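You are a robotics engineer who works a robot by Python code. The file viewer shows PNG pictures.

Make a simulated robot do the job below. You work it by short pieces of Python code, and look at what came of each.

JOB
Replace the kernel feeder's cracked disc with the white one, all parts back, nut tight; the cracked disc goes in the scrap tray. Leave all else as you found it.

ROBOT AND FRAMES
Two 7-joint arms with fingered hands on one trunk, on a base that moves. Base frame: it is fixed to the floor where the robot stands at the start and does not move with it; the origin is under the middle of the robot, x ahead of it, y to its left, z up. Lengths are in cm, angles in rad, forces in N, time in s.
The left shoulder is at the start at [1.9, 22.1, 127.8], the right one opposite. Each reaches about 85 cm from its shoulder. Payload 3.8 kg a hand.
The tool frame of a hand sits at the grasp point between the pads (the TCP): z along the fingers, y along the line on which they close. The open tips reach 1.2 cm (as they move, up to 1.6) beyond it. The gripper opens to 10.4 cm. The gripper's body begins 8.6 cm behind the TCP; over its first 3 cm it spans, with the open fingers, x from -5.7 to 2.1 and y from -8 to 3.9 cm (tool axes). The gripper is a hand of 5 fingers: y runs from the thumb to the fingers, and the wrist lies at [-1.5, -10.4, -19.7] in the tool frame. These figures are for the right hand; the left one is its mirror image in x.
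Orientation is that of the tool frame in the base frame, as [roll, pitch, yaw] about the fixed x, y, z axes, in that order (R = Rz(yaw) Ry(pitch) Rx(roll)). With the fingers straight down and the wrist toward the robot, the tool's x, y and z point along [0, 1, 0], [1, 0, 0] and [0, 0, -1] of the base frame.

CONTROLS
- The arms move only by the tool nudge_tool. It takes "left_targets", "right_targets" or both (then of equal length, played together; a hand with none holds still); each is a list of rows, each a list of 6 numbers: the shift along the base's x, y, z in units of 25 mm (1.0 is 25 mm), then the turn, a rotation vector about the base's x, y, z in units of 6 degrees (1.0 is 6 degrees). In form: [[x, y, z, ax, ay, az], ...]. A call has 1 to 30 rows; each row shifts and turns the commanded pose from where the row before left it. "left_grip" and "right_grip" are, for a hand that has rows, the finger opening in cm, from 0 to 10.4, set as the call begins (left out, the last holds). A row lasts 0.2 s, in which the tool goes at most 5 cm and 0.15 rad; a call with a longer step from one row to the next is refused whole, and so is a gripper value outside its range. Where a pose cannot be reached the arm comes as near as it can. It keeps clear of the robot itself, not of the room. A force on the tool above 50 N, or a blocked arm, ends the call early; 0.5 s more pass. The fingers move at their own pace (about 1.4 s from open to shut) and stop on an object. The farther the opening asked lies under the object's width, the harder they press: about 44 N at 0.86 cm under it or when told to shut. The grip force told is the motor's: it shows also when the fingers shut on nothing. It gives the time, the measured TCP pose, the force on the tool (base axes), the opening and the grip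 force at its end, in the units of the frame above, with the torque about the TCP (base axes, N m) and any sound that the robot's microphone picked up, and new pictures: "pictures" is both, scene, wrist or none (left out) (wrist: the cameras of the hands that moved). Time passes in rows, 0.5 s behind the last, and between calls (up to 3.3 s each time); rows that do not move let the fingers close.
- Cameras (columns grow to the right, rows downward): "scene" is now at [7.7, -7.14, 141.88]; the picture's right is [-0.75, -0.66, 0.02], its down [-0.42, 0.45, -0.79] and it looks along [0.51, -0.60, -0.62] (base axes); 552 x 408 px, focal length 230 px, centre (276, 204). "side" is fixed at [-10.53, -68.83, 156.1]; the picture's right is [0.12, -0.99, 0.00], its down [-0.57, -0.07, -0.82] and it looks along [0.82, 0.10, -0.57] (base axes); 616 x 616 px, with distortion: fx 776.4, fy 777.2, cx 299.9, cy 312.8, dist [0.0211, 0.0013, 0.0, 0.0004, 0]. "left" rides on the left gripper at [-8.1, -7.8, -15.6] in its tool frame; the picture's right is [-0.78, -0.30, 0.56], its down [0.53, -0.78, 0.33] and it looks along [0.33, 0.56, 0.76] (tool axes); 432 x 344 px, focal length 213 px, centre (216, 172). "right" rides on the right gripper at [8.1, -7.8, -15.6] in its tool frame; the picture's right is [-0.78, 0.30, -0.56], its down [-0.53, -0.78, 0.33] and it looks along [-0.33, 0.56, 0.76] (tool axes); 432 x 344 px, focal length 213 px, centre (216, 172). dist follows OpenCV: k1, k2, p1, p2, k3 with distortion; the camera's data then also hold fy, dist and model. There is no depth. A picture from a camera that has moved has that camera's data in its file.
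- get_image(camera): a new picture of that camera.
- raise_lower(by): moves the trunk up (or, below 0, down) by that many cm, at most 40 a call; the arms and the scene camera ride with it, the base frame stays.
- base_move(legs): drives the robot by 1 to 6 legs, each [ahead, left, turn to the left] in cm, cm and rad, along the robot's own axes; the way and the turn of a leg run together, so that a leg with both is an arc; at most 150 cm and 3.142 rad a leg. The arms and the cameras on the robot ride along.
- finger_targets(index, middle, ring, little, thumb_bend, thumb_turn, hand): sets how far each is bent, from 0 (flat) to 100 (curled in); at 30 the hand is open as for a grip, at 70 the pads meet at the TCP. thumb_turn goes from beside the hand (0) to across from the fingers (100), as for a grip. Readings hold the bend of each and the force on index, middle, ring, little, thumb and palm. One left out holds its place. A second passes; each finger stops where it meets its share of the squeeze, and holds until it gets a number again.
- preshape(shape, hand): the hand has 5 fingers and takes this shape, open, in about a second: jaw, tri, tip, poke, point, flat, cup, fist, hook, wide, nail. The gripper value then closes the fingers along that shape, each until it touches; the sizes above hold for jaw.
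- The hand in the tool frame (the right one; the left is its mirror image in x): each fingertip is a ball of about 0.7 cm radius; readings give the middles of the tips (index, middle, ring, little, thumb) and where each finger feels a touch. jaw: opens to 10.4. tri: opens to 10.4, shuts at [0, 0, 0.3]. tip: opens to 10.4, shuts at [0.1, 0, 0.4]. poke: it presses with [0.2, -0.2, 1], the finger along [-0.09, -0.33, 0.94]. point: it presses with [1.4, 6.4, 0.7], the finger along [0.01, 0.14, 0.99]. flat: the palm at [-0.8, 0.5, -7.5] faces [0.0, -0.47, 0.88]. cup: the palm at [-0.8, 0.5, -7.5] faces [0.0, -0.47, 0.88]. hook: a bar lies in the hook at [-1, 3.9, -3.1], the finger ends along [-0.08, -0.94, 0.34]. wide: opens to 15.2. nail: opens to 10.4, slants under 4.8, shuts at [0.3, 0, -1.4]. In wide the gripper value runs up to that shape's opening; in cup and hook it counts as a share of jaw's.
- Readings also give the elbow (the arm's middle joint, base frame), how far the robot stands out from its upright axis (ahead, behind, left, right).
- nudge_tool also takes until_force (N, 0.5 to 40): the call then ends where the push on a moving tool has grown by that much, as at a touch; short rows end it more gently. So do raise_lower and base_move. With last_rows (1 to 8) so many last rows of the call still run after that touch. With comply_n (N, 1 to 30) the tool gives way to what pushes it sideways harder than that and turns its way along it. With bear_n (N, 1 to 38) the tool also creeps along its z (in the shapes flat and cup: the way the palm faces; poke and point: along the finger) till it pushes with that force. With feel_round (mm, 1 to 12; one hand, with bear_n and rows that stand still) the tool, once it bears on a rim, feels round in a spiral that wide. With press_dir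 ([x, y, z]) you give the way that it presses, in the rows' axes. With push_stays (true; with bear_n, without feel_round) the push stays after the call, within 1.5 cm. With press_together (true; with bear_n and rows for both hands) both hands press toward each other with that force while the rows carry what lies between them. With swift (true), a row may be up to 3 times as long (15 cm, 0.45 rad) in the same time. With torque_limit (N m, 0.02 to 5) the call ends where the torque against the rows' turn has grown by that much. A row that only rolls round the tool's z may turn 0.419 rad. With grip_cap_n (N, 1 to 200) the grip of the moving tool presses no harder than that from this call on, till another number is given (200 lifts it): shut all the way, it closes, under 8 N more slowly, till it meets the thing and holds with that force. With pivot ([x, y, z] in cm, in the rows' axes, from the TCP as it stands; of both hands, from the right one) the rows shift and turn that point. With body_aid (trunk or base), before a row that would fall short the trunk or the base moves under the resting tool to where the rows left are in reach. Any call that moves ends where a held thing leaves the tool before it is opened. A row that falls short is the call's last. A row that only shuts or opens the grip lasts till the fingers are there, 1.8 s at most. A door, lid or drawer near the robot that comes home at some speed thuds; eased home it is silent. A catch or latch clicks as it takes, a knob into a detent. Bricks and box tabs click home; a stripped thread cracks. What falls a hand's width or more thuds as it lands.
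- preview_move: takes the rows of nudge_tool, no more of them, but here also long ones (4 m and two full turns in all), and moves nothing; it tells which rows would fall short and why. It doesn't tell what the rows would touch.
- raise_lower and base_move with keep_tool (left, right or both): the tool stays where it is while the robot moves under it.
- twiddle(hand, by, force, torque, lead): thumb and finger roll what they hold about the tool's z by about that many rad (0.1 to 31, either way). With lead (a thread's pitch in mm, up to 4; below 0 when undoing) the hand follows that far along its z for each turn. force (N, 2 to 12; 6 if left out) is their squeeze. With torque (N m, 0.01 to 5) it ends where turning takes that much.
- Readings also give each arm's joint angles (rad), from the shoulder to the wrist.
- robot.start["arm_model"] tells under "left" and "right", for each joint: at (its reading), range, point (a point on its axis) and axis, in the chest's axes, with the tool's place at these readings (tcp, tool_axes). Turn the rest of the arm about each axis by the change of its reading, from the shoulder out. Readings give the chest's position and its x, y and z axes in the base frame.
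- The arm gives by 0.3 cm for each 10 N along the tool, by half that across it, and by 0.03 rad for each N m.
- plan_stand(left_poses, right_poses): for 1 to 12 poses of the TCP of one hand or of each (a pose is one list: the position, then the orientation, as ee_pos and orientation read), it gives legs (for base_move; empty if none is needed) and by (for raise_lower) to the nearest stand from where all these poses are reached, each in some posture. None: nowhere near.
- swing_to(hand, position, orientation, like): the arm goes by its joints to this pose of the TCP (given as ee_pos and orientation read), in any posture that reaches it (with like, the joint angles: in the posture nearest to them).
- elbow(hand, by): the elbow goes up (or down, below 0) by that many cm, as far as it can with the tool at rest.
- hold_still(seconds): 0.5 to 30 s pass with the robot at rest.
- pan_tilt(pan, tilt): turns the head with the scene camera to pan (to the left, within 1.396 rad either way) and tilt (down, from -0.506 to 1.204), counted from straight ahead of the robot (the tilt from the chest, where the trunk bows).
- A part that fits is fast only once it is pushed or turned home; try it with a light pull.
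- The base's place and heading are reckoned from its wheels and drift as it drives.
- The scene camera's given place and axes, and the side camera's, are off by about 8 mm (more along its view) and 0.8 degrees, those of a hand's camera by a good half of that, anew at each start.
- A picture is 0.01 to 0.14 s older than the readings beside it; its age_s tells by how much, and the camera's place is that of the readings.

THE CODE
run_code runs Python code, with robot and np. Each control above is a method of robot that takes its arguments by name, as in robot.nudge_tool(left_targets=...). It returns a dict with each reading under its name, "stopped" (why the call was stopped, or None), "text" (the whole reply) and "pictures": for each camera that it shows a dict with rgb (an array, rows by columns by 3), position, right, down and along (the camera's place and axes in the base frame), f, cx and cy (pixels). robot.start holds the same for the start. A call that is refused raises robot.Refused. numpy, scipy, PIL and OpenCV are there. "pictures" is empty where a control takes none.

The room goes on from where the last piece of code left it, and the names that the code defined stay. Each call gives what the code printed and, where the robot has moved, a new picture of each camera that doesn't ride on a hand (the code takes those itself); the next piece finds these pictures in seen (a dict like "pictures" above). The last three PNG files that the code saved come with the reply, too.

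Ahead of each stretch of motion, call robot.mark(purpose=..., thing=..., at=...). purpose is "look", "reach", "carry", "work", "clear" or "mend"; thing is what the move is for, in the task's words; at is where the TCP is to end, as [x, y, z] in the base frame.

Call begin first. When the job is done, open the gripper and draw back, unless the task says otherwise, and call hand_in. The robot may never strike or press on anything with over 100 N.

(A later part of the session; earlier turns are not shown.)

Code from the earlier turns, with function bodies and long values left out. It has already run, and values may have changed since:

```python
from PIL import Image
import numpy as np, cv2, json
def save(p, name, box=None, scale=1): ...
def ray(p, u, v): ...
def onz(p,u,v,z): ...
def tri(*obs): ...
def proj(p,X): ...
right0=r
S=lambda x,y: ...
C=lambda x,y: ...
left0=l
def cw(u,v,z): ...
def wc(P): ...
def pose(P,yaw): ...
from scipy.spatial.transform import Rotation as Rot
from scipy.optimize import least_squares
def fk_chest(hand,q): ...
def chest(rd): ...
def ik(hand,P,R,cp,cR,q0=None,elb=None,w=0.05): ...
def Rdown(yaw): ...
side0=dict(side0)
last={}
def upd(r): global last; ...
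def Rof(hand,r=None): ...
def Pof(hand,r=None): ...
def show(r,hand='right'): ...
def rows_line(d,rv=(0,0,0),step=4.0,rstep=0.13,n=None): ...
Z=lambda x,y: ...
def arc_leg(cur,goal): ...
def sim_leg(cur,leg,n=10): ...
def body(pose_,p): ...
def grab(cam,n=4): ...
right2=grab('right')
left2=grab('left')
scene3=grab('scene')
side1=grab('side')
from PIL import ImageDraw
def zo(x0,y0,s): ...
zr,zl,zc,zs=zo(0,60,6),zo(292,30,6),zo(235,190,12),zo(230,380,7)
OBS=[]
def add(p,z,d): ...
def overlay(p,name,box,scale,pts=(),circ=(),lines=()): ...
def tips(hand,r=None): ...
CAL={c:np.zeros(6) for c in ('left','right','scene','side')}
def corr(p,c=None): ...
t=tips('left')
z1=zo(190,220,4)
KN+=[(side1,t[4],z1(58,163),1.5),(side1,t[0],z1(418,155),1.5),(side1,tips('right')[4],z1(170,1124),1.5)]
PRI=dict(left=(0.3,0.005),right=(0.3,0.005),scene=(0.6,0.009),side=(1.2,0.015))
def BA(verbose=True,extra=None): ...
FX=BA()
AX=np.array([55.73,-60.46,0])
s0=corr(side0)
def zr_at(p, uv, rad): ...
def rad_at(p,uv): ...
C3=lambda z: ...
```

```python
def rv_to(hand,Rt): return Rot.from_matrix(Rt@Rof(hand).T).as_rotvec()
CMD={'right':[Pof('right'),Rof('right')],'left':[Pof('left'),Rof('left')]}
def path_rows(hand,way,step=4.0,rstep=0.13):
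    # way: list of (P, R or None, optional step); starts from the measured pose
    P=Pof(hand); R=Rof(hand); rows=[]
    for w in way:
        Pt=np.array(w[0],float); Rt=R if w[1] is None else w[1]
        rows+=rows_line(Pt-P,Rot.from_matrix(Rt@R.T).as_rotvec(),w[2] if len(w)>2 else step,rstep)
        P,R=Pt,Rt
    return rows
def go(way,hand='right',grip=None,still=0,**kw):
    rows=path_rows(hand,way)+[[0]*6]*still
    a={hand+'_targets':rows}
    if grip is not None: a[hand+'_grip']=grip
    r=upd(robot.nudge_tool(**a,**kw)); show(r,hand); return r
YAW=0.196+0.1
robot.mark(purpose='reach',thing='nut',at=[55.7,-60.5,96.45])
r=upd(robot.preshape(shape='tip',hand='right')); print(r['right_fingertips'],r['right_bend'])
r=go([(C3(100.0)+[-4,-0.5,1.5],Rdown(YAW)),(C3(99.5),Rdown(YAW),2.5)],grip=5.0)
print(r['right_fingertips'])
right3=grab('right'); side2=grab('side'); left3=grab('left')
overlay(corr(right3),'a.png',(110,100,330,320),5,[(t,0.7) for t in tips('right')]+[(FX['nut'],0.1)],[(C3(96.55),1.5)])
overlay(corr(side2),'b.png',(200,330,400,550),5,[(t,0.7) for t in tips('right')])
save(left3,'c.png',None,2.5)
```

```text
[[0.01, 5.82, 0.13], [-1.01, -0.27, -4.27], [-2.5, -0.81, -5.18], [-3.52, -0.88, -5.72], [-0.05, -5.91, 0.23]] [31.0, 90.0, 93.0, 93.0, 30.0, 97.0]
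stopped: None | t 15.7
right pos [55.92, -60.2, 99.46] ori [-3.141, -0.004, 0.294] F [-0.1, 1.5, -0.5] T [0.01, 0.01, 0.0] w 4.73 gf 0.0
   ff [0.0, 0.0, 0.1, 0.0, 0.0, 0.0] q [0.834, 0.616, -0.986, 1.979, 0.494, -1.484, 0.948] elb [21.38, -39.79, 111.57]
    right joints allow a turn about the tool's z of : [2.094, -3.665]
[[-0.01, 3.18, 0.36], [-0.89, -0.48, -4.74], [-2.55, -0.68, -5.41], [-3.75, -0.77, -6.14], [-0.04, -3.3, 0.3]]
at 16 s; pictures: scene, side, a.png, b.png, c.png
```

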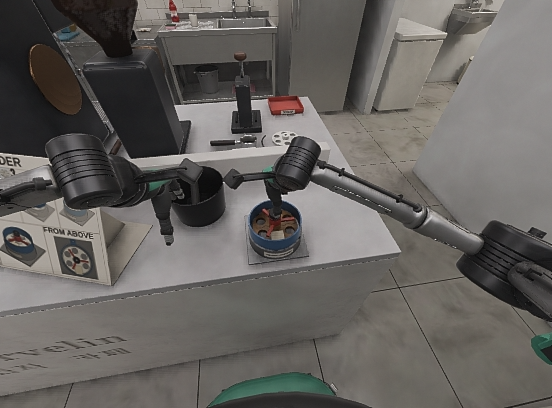

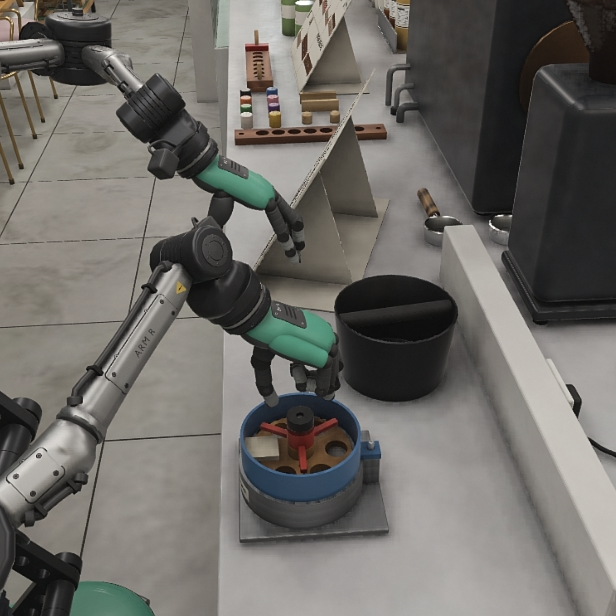

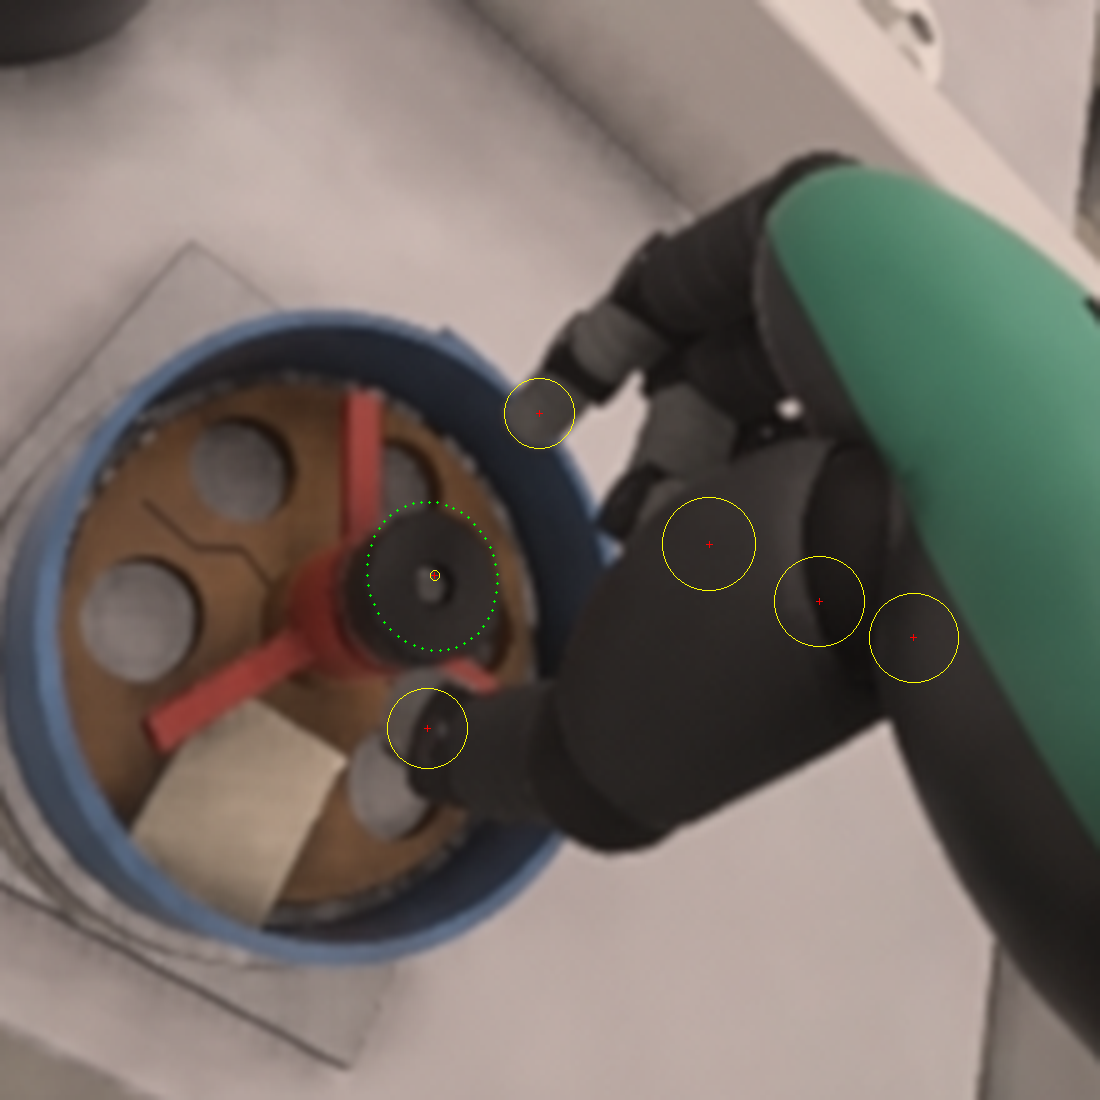

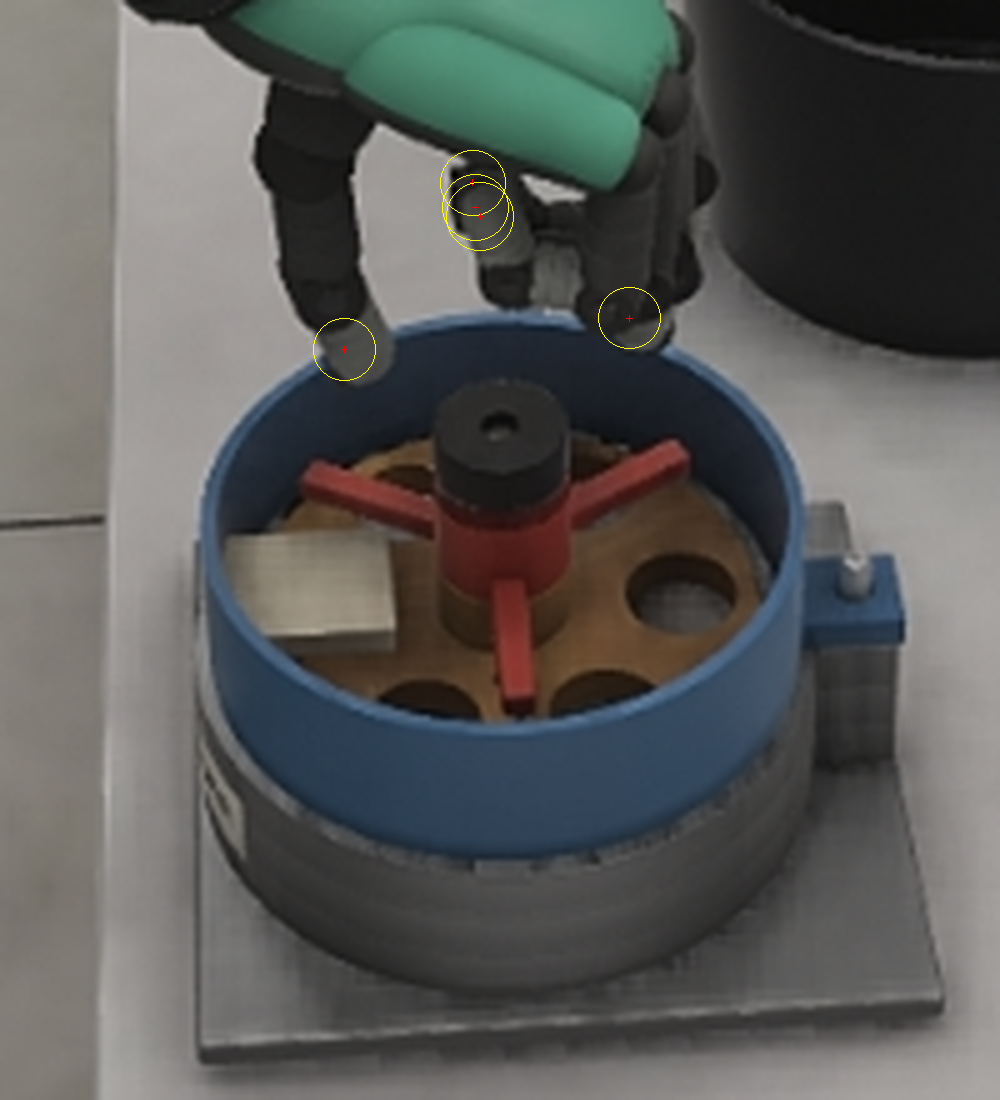

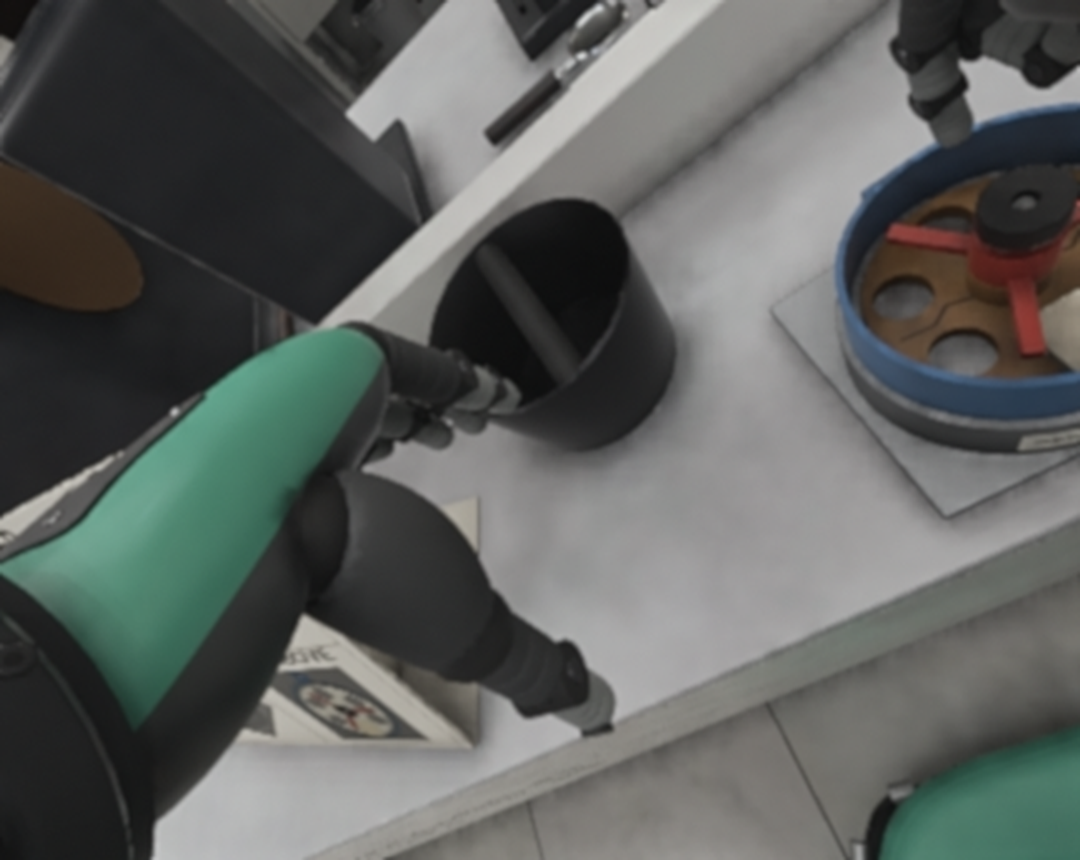

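```python
def camA(p):
    A=np.stack([p['right'],p['down'],p['along']],1); u_,s_,vt=np.linalg.svd(A); return u_@vt
MT={}
for h,p in (('right',right0),('left',left0)):
    R=Rof(h,robot.start); MT[h]=(R.T@(p['position']-Pof(h,robot.start)), R.T@camA(p))
    print(h,MT[h][0].round(2),MT[h][1].round(3))
def tcp_from(p):
    t,A=MT[p['cam']]; R=camA(p)@A.T; return p['position']-R@t,R
for p in (right2,right3,left2,left3):
    P,R=tcp_from(p); print(P.round(2),Rot.from_matrix(R).as_euler('xyz').round(3),p['P'])
add(right3,zo(110,100,5),dict(nut=(435,583),pFL=(191,243),pNR=(349,1065),aB=(366,391),aC=(150,733),br=(346,762)))
FX=BA()
```

```text
right [  8.15  -7.88 -15.53] [[-0.777 -0.534 -0.334]
 [ 0.295 -0.777  0.556]
 [-0.557  0.333  0.761]]
left [ -8.25  -7.53 -15.65] [[-0.776  0.534  0.336]
 [-0.295 -0.778  0.555]
 [ 0.558  0.331  0.761]]
[ 37.24 -62.92 103.97] [3.141e+00 2.000e-03 2.000e-01] [ 37.25 -62.84 103.97]
[ 55.86 -60.43  99.46] [-3.14e+00 -2.00e-03  2.94e-01] [ 55.92 -60.2   99.46]
[ 75.48 -50.98 104.83] [-3.141e+00  2.000e-03  1.980e-01] [ 75.61 -51.19 105.13]
[ 75.48 -50.98 104.83] [-3.141e+00  2.000e-03  1.970e-01] [ 75.61 -51.19 105.14]
left [ 0.15  0.14 -0.29] [0.0013 0.0035 0.0026]
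right [ 0.45  0.06 -0.33] [ 0.0007 -0.0018 -0.0105]
scene [ 0.21 -0.77  0.09] [0.0057 0.0044 0.0008]
side [ 1.04 -0.41  0.48] [ 0.0046 -0.0187  0.0004]
aA [ 50.56 -61.42  93.28] +- [0.1  0.1  0.13] [('ri', [-0.2, 0.1]), ('sc', [-0.0, -0.3]), ('si', [0.1, 0.1])]
aB [ 59.09 -64.25  93.28] +- [0.09 0.1  0.13] [('ri', [0.2, 0.3]), ('le', [0.1, 0.2]), ('sc', [0.2, -0.3]), ('si', [0.2, -0.3]), ('ri', [-0.3, -0.1])]
aC [ 57.26 -55.49  93.26] +- [0.09 0.09 0.13] [('le', [0.1, 0.1]), ('sc', [-0.3, 0.0]), ('si', [-0.2, -0.2]), ('ri', [0.3, -0.2])]
br [ 53.39 -58.12  92.14] +- [0.09 0.1  0.14] [('ri', [0.1, 0.1]), ('sc', [0.2, 0.2]), ('si', [-0.3, -0.1]), ('ri', [0.0, -0.5])]
nut [ 55.61 -60.38  96.62] +- [0.08 0.09 0.12] [('ri', [-0.2, -0.2]), ('le', [0.0, 0.1]), ('sc', [0.4, -0.1]), ('si', [0.2, 0.3]), ('ri', [0.2, 0.1])]
pFL [ 65.5  -67.87  85.86] +- [0.11 0.16 0.18] [('le', [-0.1, -0.4]), ('sc', [0.3, 0.4]), ('si', [-0.3, 0.2]), ('ri', [-0.1, -0.6])]
pFR [ 49.69 -71.17  85.86] +- [0.13 0.16 0.18] [('ri', [0.1, -0.3]), ('si', [-0.2, 0.1])]
pNL [ 62.05 -51.4   85.86] +- [0.11 0.12 0.18] [('le', [0.1, -0.2]), ('sc', [-0.2, 0.3])]
pNR [ 46.23 -54.73  85.86] +- [0.1  0.11 0.18] [('ri', [-0.1, 0.5]), ('sc', [-0.4, -0.2]), ('si', [0.5, -0.0]), ('ri', [-0.0, 0.2])]
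pin [ 57.29 -68.55  91.88] +- [0.14 0.14 0.2 ] [('ri', [-0.0, 0.1]), ('si', [0.1, -0.1])]
known [[0.3, 0.4], [0.1, 0.3], [-0.1, 1.4], [1.0, 0.1], [-1.4, 1.1], [0.6, -0.6], [-0.0, -0.4], [-1.0, -0.2], [-0.4, -0.4], [-0.0, 0.1], [0.0, -0.3]]
at 16 s; pictures: none, as the robot has not moved
```

```python
TM=np.array([8.1,-7.8,-15.6])
def tcp_from(p):
    t=TM*np.array([1 if p['cam']=='right' else -1,1,1]); R=camA(p)@MT[p['cam']][1].T; return p['position']-R@t,R
CMD['right']=[np.array([55.84,-60.36,99.45]),Rdown(YAW)]
LOG=[]
def go(way,hand='right',grip=None,still=0,quiet=False,**kw):
    P,R=CMD[hand]; rows=[]
    for w in way:
        Pt=np.array(w[0],float); Rt=R if w[1] is None else w[1]
        rows+=rows_line(Pt-P,Rot.from_matrix(Rt@R.T).as_rotvec(),w[2] if len(w)>2 else 4.0,w[3] if len(w)>3 else 0.13)
        P,R=Pt,Rt
    rows+=[[0]*6]*still
    a={hand+'_targets':rows}
    if grip is not None: a[hand+'_grip']=grip
    r=upd(robot.nudge_tool(**a,**kw))
    if not quiet: show(r,hand)
    if r['stopped'] or any(k in kw for k in('bear_n','comply_n')):
        CMD[hand]=[Pof(hand),R if not r['stopped'] else Rof(hand)]; print('  (cmd resynced)')
    else:
        CMD[hand]=[P,R]; e=Pof(hand)-P; LOG.append(e); print('  meas-cmd',e.round(2),Rot.from_matrix(Rof(hand)@R.T).as_rotvec().round(3))
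    return r
def grip(w,hand='right',n=1,**kw):
    r=upd(robot.nudge_tool(**{hand+'_targets':[[0]*6]*n,hand+'_grip':w},**kw)); show(r,hand); print('  tips',r[hand+'_fingertips']); return r
NUT=np.array([55.63,-60.39,96.47])
r=go([(NUT,None,1.2)],until_force=6)
r=grip(0,n=3,grip_cap_n=20)
print(r['text'])
def views(zs_box=(240,360,380,500)):
    global pr,psd
    pr=grab('right',3); psd=grab('side',3)
    overlay(corr(pr),'a.png',(130,130,280,280),7,[(t,0.7) for t in np.array(tips('right'))[[0,4]]])
    overlay(corr(psd),'b.png',zs_box,7)
views()
```

```text
stopped: None | t 17.4
right pos [55.59, -60.55, 96.49] ori [-3.141, -0.004, 0.294] F [-0.1, 0.3, -0.3] T [-0.01, 0.02, -0.02] w 4.73 gf 0.2
   ff [0.0, 0.0, 0.1, 0.1, 0.0, 0.1] q [0.785, 0.63, -1.005, 1.951, 0.45, -1.414, 0.951] elb [21.09, -38.79, 110.5]
    right joints allow a turn about the tool's z of : [0.873, -3.665]
  meas-cmd [-0.04 -0.16  0.02] [ 0.002 -0.004 -0.002]
stopped: None | t 19.6
right pos [55.75, -60.47, 96.45] ori [3.138, -0.006, 0.302] F [4.2, -1.4, 0.3] T [0.01, -0.03, 0.31] w 2.24 gf 19.6
   ff [19.6, 0.1, 0.0, 0.1, 16.4, 0.1] q [0.785, 0.628, -1.007, 1.951, 0.454, -1.408, 0.948] elb [21.09, -38.79, 110.5]
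    left_mean force : [-0.02, 0.17, -0.12]
    right_mean force : [0.36, -0.41, 0.05]
    right_touch : [[-0.09, 1.41, 0.37], None, None, None, [-0.14, -1.78, 0.18]]
    right joints allow a turn about the tool's z of : [0.873, -3.665]
  tips [[0.1, 1.72, 0.36], [-0.89, -0.33, -5.78], [-2.49, -0.62, -6.34], [-3.66, -0.65, -6.99], [-0.38, -2.27, 0.31]]
clock: 19.6
left_ee_pos: [75.56, -51.25, 105.03]
left_orientation: [-3.141, -0.001, 0.197]
left_contact_force: [0.5, -0.3, 0.2]
left_mean force: [-0.02, 0.17, -0.12]
left_wrist_torque: [0.01, 0.03, 0.04]
left_grip_width: 10.36
left_grasp_force: 0.1
left_shape: jaw
left_bend: [30.0, 30.0, 30.0, 30.0, 30.0, 97.0]
left_finger forces: [0.0, 0.1, 0.0, 0.0, 0.0, 0.1]
left_fingertips: [[-0.53, 5.77, 0.28], [1.1, 5.86, 0.46], [2.79, 5.99, -0.04], [4.28, 5.75, -1.93], [-0.02, -5.92, 0.24]]
left_joint angles: [1.337, 1.016, -1.393, 2.272, 0.819, -1.417, 1.274]
left_elbow: [101.94, -21.44, 123.57]
right_ee_pos: [55.75, -60.47, 96.45]
right_orientation: [3.138, -0.006, 0.302]
right_contact_force: [4.2, -1.4, 0.3]
right_mean force: [0.36, -0.41, 0.05]
right_wrist_torque: [0.01, -0.03, 0.31]
right_grip_width: 2.24
right_grasp_force: 19.6
right_shape: tip
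right_bend: [61.0, 100.0, 100.0, 100.0, 58.0, 100.0]
right_finger forces: [19.6, 0.1, 0.0, 0.1, 16.4, 0.1]
right_fingertips: [[0.1, 1.72, 0.36], [-0.89, -0.33, -5.78], [-2.49, -0.62, -6.34], [-3.66, -0.65, -6.99], [-0.38, -2.27, 0.31]]
right_touch: [[-0.09, 1.41, 0.37], -, -, -, [-0.14, -1.78, 0.18]]
right_joint angles: [0.785, 0.628, -1.007, 1.951, 0.454, -1.408, 0.948]
right_elbow: [21.09, -38.79, 110.5]
right joints allow a turn about the tool's z of: [0.873, -3.665]
trunk travel left (down, up): [-34.9, 10.7]
robot x, y, heading: [53.44, -11.65, -1.37]
stands out: [52.8, 39.1, 51.8, 44.6]
chest position: [53.2, -9.59, 127.89]
chest axes: [[0.197, -0.9799, -0.0324], [0.9804, 0.1971, -0.0003], [0.0067, -0.0316, 0.9995]]
head pan, tilt: [-0.15, 0.799]
at 20 s; pictures: scene, side, a.png, b.png
```

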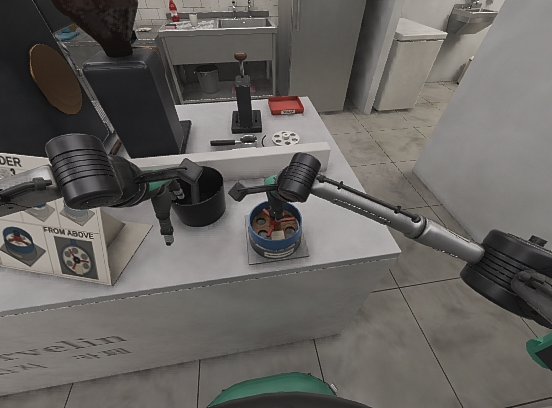

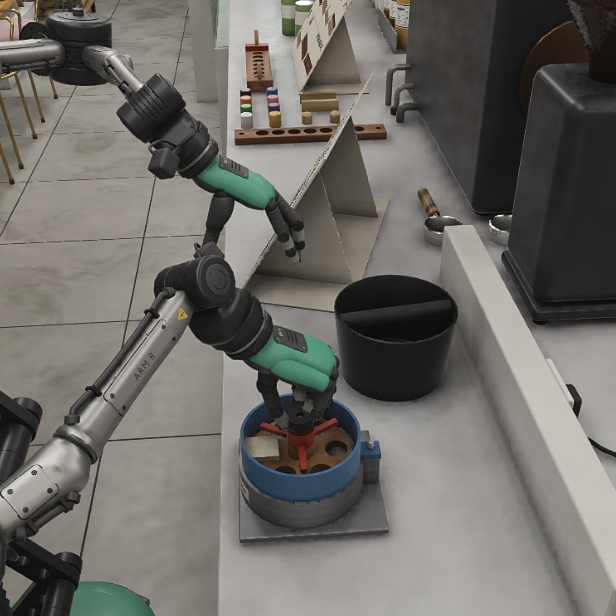

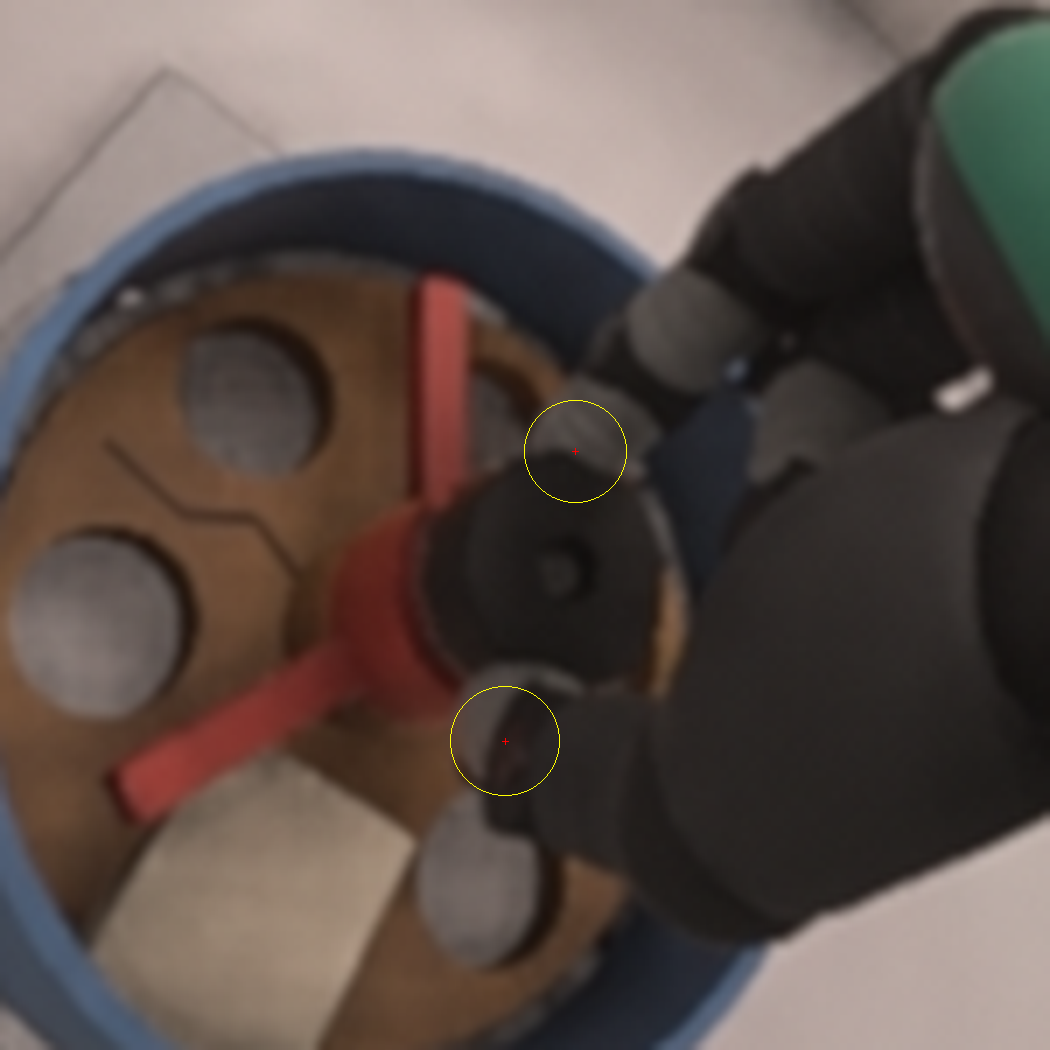

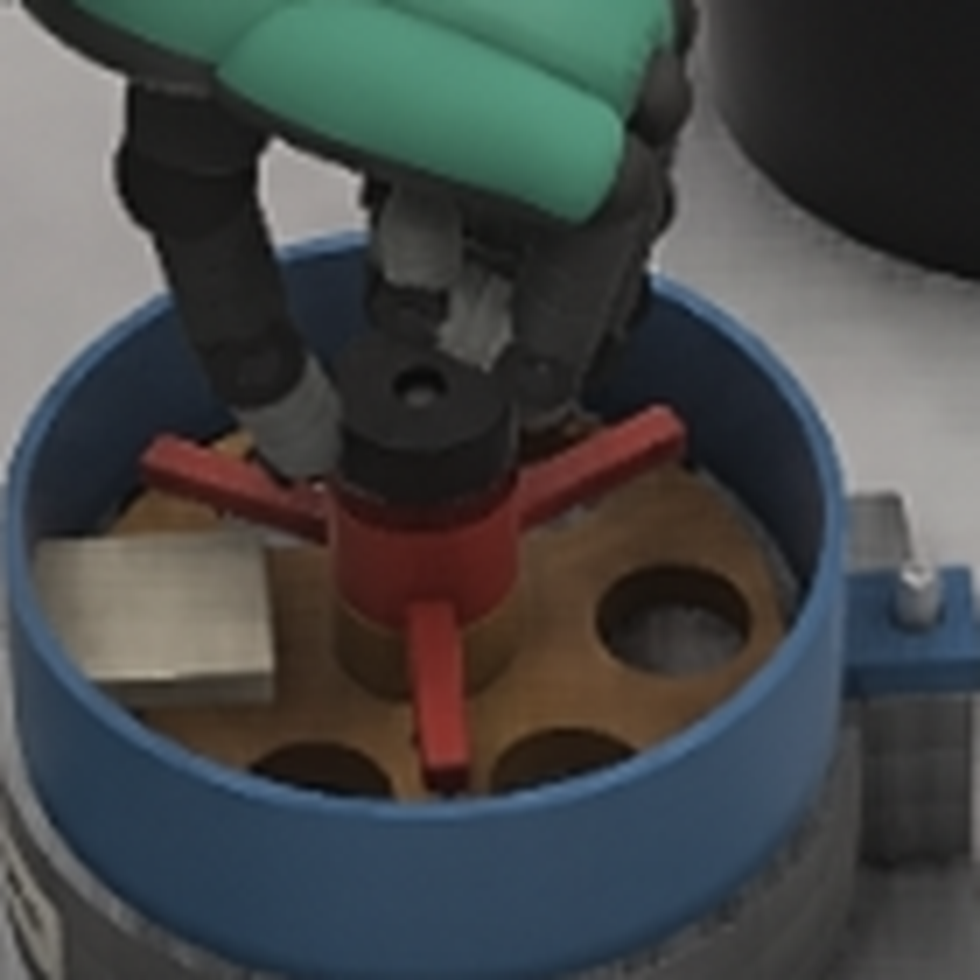

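```python
side_pre=psd; right_pre=pr
robot.mark(purpose='work',thing='nut',at=[55.6,-60.4,96.7])
r=upd(robot.twiddle(hand='right',by=-6.28,force=8,lead=-2)); show(r); print(r['right_fingertips']); print(r['text'][:600])
views()
```

```text
stopped: None | t 51.9
right pos [55.66, -60.22, 96.74] ori [-3.137, 0.002, -2.845] F [0.5, -0.1, -0.4] T [-0.01, 0.02, -0.03] w 3.44 gf 0.1
   ff [0.0, 0.0, 0.1, 0.1, 0.0, 0.0] q [1.342, 0.103, -1.417, 0.747, 1.649, -2.009, -2.541] elb [37.64, -46.14, 120.58]
    left_mean force : [0.06, 0.12, 0.0]
    right_mean force : [-0.2, 0.19, -0.13]
    fingers rolled : -6.283
    strokes : 4
[[-0.04, 2.42, 0.43], [-0.84, -0.41, -4.74], [-2.51, -0.69, -5.58], [-3.58, -0.83, -6.24], [-0.04, -2.51, 0.3]]
clock: 51.9
left_ee_pos: [75.62, -51.26, 105.0]
left_orientation: [-3.141, -0.001, 0.197]
left_contact_force: [-0.2, -0.2, 0.0]
left_mean force: [0.06, 0.12, 0.0]
left_wrist_torque: [-0.02, 0.03, 0.02]
left_grip_width: 10.36
left_grasp_force: 0.0
left_shape: jaw
left_bend: [30.0, 30.0, 30.0, 30.0, 30.0, 97.0]
left_finger forces: [0.0, 0.0, 0.0, 0.1, 0.0, 0.0]
left_fingertips: [[-0.53, 5.77, 0.28], [1.1, 5.86, 0.46], [2.79, 5.99, -0.04], [4.28, 5.75, -1.93], [-0.02, -5.92, 0.24]]
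left_joint angles: [1.335, 1.016, -1.395, 2.272, 0.815, -1.415, 1.274]
left_elbow: [101.65, -21.58, 123.63]
right_ee
at 52 s; pictures: scene, side, a.png, b.png
```

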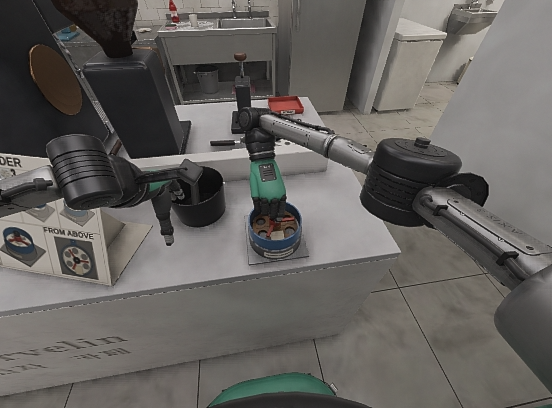

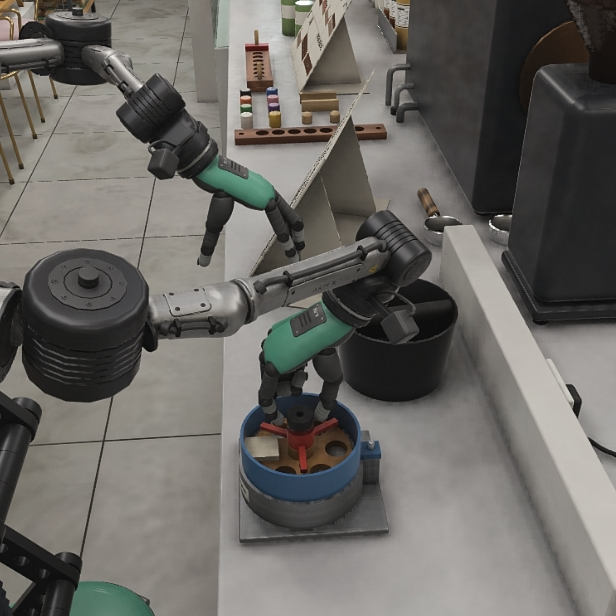

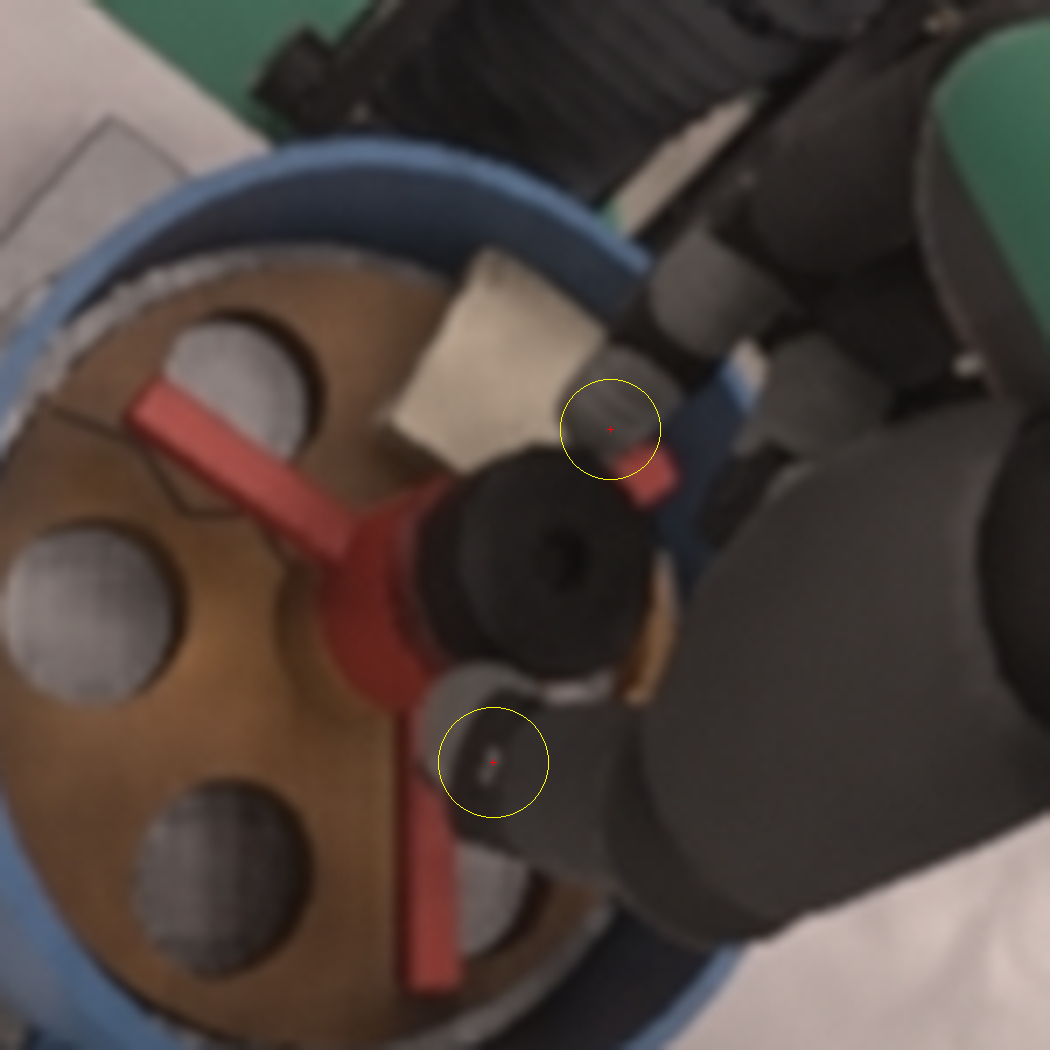

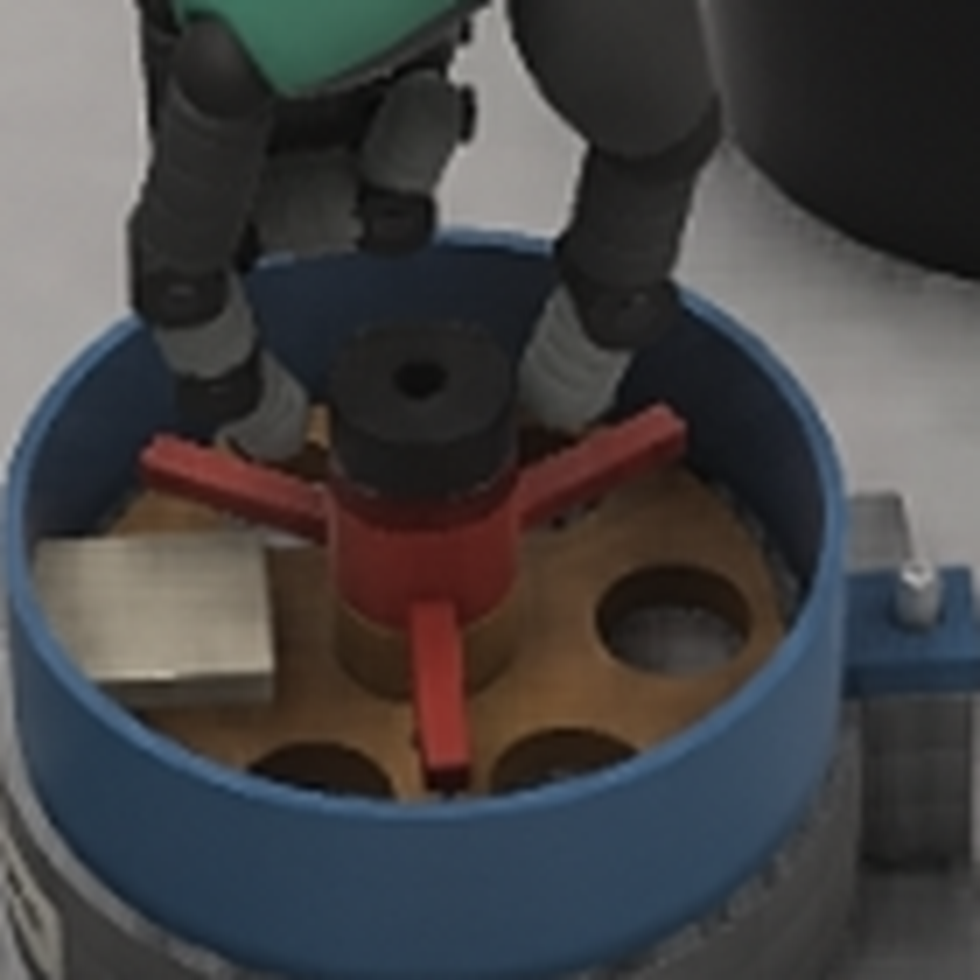

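```python
z1=zo(130,130,7)
right_180=pr
add(right_pre,z1,dict(nut=(566,570),pFL=(166,67),aB=(443,279),aC=(124,793),br=(416,846)))
add(right_180,z1,dict(nut1=(564,560),pNR=(112,118),aA=(145,396),aB=(434,990),br=(390,420)))
add(psd,zo(240,360,7),dict(nut1=(421,376)))
add(side_pre,zo(240,360,7),dict(nut=(420,386)))
def ex(X): return [(X['nut1'][:2]-X['nut'][:2])/0.02]
FX=BA(extra=ex)
for p in (right_pre,right_180):
    P,R=tcp_from(p); print(P.round(2),'nut in tool',(R.T@(FX['nut']-P)).round(2))
print(robot.preview_move(right_targets=rows_line([0,0,0],[0,0,-3.4],rstep=0.3))['text'])
```

```text
left [ 0.13  0.14 -0.36] [0.0022 0.006  0.0034]
right [ 0.44  0.1  -0.46] [-0.0016  0.0009 -0.0105]
scene [ 0.23 -0.78  0.09] [0.0055 0.0056 0.0014]
side [ 1.11 -0.21  0.63] [ 0.0066 -0.0201  0.0034]
aA [ 50.49 -61.33  93.36] +- [0.04 0.04 0.11] [('ri', [-0.2, -0.0]), ('sc', [-0.1, -0.3]), ('si', [0.0, 0.1]), ('ri', [-0.1, -0.1])]
aB [ 58.97 -64.16  93.37] +- [0.04 0.04 0.11] [('ri', [0.3, 0.2]), ('le', [0.3, 0.2]), ('sc', [0.3, -0.3]), ('si', [0.1, -0.3]), ('ri', [-0.1, 0.0]), ('ri', [-0.3, 0.4]), ('ri', [0.2, 0.6])]
aC [ 57.18 -55.45  93.35] +- [0.05 0.05 0.11] [('le', [0.0, -0.1]), ('sc', [-0.3, -0.1]), ('si', [-0.1, -0.2]), ('ri', [0.9, -0.7]), ('ri', [-0.5, 0.8])]
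br [ 53.33 -58.05  92.2 ] +- [0.04 0.04 0.11] [('ri', [0.2, -0.1]), ('sc', [0.1, 0.2]), ('si', [-0.2, 0.0]), ('ri', [0.1, -0.9]), ('ri', [-0.3, 0.1]), ('ri', [0.1, -0.4])]
nut [ 55.52 -60.29  96.69] +- [0.03 0.03 0.1 ] [('ri', [-0.1, -0.3]), ('le', [0.1, 0.3]), ('sc', [0.4, -0.0]), ('si', [0.1, 0.2]), ('ri', [0.3, -0.0]), ('ri', [0.0, -0.0]), ('si', [0.1, 0.1])]
nut1 [ 55.52 -60.3   96.9 ] +- [0.03 0.04 0.12] [('ri', [0.1, -0.0]), ('si', [-0.1, 0.1])]
pFL [ 65.36 -67.76  86.01] +- [0.07 0.08 0.15] [('le', [0.0, -0.4]), ('sc', [0.3, 0.3]), ('si', [-0.2, 0.0]), ('ri', [0.1, -0.6]), ('ri', [-0.2, 0.1])]
pFR [ 49.54 -71.03  86.01] +- [0.09 0.09 0.15] [('ri', [0.1, -0.3]), ('si', [-0.2, 0.1])]
pNL [ 61.96 -51.32  86.01] +- [0.09 0.1  0.15] [('le', [0.1, -0.2]), ('sc', [-0.3, 0.2])]
pNR [ 46.14 -54.61  86.01] +- [0.05 0.05 0.14] [('ri', [-0.2, 0.6]), ('sc', [-0.2, -0.2]), ('si', [0.2, 0.0]), ('ri', [0.2, 0.1]), ('ri', [-0.1, 0.4])]
pin [ 57.16 -68.44  91.97] +- [0.12 0.08 0.19] [('ri', [-0.0, 0.1]), ('si', [0.1, -0.1])]
known [[-0.1, -0.5], [-0.4, -0.5], [-0.7, 0.5], [1.0, -1.8], [-1.7, 1.3], [0.3, -0.3], [-0.3, -0.1], [-1.4, -0.4], [-0.2, -0.2], [0.3, 0.1], [0.6, -0.4]]
[ 55.71 -60.57  96.43] nut in tool [-0.09 -0.31 -0.26]
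[ 55.44 -60.11  96.65] nut in tool [-0.03 -0.2  -0.04]
every row is in reach
right fingertips at the last pose, as now bent (base frame): [[55.7, -62.7, 96.3], [54.8, -59.9, 101.5], [53.1, -59.7, 102.3], [52.0, -59.6, 103.0], [55.5, -57.8, 96.5]]
at 52 s; pictures: scene, side
```

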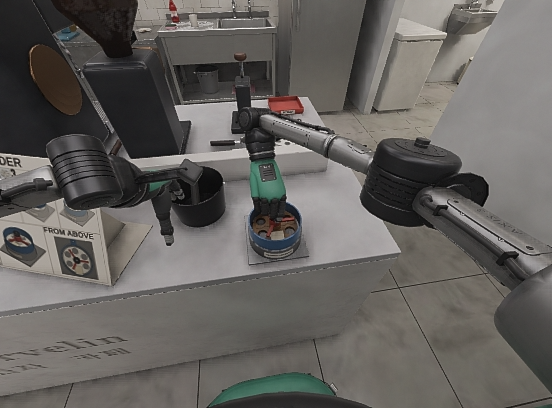

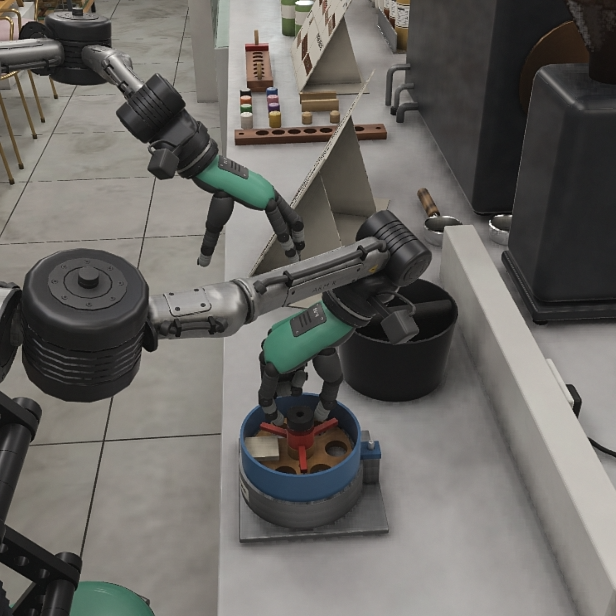

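```python
def yaw_of(R): return float(np.arctan2(R[1,0],R[0,0]))
def roll(ang,dz=0.0,grip=None,per=0.3,pre=0,still=0,dxy=(0,0),quiet=False,**kw):
    n=int(np.ceil(abs(ang)/per))
    rows=[[0]*6]*pre+[[dxy[0]/n/2.5,dxy[1]/n/2.5,dz/n/2.5,0,0,ang/n/np.radians(6)]]*n+[[0]*6]*still
    a={'right_targets':rows}
    if grip is not None: a['right_grip']=grip
    r=upd(robot.nudge_tool(**a,**kw))
    if not quiet: show(r)
    P,R=CMD['right']
    if r['stopped']: CMD['right']=[Pof('right'),Rof('right')]
    else: CMD['right']=[P+np.array([dxy[0],dxy[1],dz]),Rot.from_rotvec([0,0,ang]).as_matrix()@R]
    return r
CMD['right']=[np.array([55.58,-60.25,96.7]),Rdown(-2.845)]
r=roll(-3.2,grip=4.2)
r=grip(0,n=1,grip_cap_n=10)
```

```text
stopped: None | t 54.6
right pos [55.55, -60.3, 96.83] ori [-3.139, 0.001, 0.232] F [0.1, 0.5, 0.9] T [0.03, -0.02, 0.0] w 4.16 gf 0.1
   ff [0.1, 0.0, 0.1, 0.1, 0.0, 0.0] q [1.038, 0.702, -1.286, 1.96, 0.552, -1.375, 1.185] elb [19.91, -41.5, 115.7]
    right joints allow a turn about the tool's z of : [2.094, -3.665]
stopped: None | t 56.2
right pos [55.54, -60.31, 96.78] ori [-3.138, 0.003, 0.235] F [-0.1, 0.4, 0.7] T [-0.03, 0.01, 0.01] w 2.69 gf 9.9
   ff [7.7, 0.1, 0.0, 0.0, 7.8, 0.0] q [1.038, 0.698, -1.288, 1.955, 0.553, -1.379, 1.182] elb [20.33, -41.4, 115.42]
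    left_mean force : [-0.1, 0.02, 0.22]
    right_mean force : [-0.16, -0.14, 0.08]
    right_touch : [[-0.06, 1.55, 0.36], None, None, None, [-0.08, -1.45, 0.22]]
    right joints allow a turn about the tool's z of : [2.094, -3.665]
  tips [[-0.05, 1.99, 0.39], [-0.8, -0.43, -5.17], [-2.43, -0.71, -5.99], [-3.67, -0.85, -6.61], [0.01, -1.93, 0.33]]
at 56 s; pictures: scene, side
```

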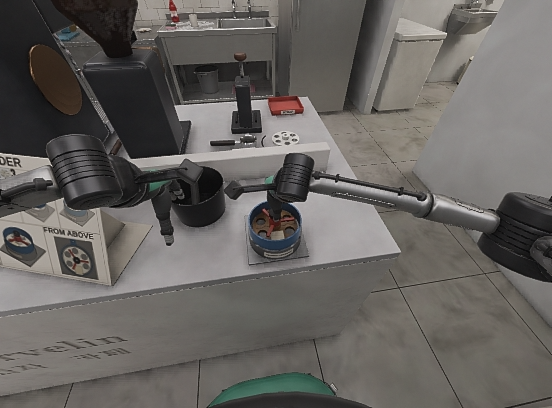

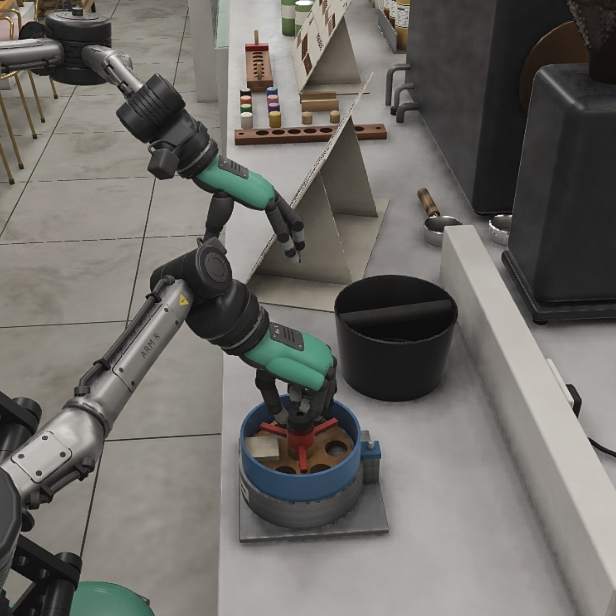

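```python
CMD['right'][0]=np.array([55.55,-60.30,96.78])
try:
    r=roll(3.0,dz=0.22,per=0.28,still=2)
except robot.Refused as e:
    print('refused',e)
def nut_rise(p=None):
    p=p or grab('side',3)
    a=cv2.resize(np.asarray(side_pre['rgb'])[404:424,290:312].mean(2).astype(np.float32),None,fx=10,fy=10,interpolation=cv2.INTER_CUBIC)
    return p
views()
```

```text
stopped: None | t 58.9
right pos [55.61, -60.39, 96.87] ori [3.139, 0.009, -3.044] F [0.6, -3.6, -0.3] T [-0.03, -0.01, -0.04] w 2.56 gf 10.2
   ff [6.6, 0.0, 0.0, 0.0, 10.0, 0.1] q [1.333, 0.148, -1.391, 0.766, 1.731, -1.957, -2.37] elb [36.19, -45.82, 120.71]
    left_mean force : [0.43, -0.22, -0.29]
    right_mean force : [-0.69, -3.59, -0.79]
    right_touch : [[0.08, 1.52, 0.34], None, None, None, [0.12, -1.59, 0.34]]
    right joints allow a turn about the tool's z of : [5.061, -0.698]
at 59 s; pictures: scene, side, a.png, b.png
```

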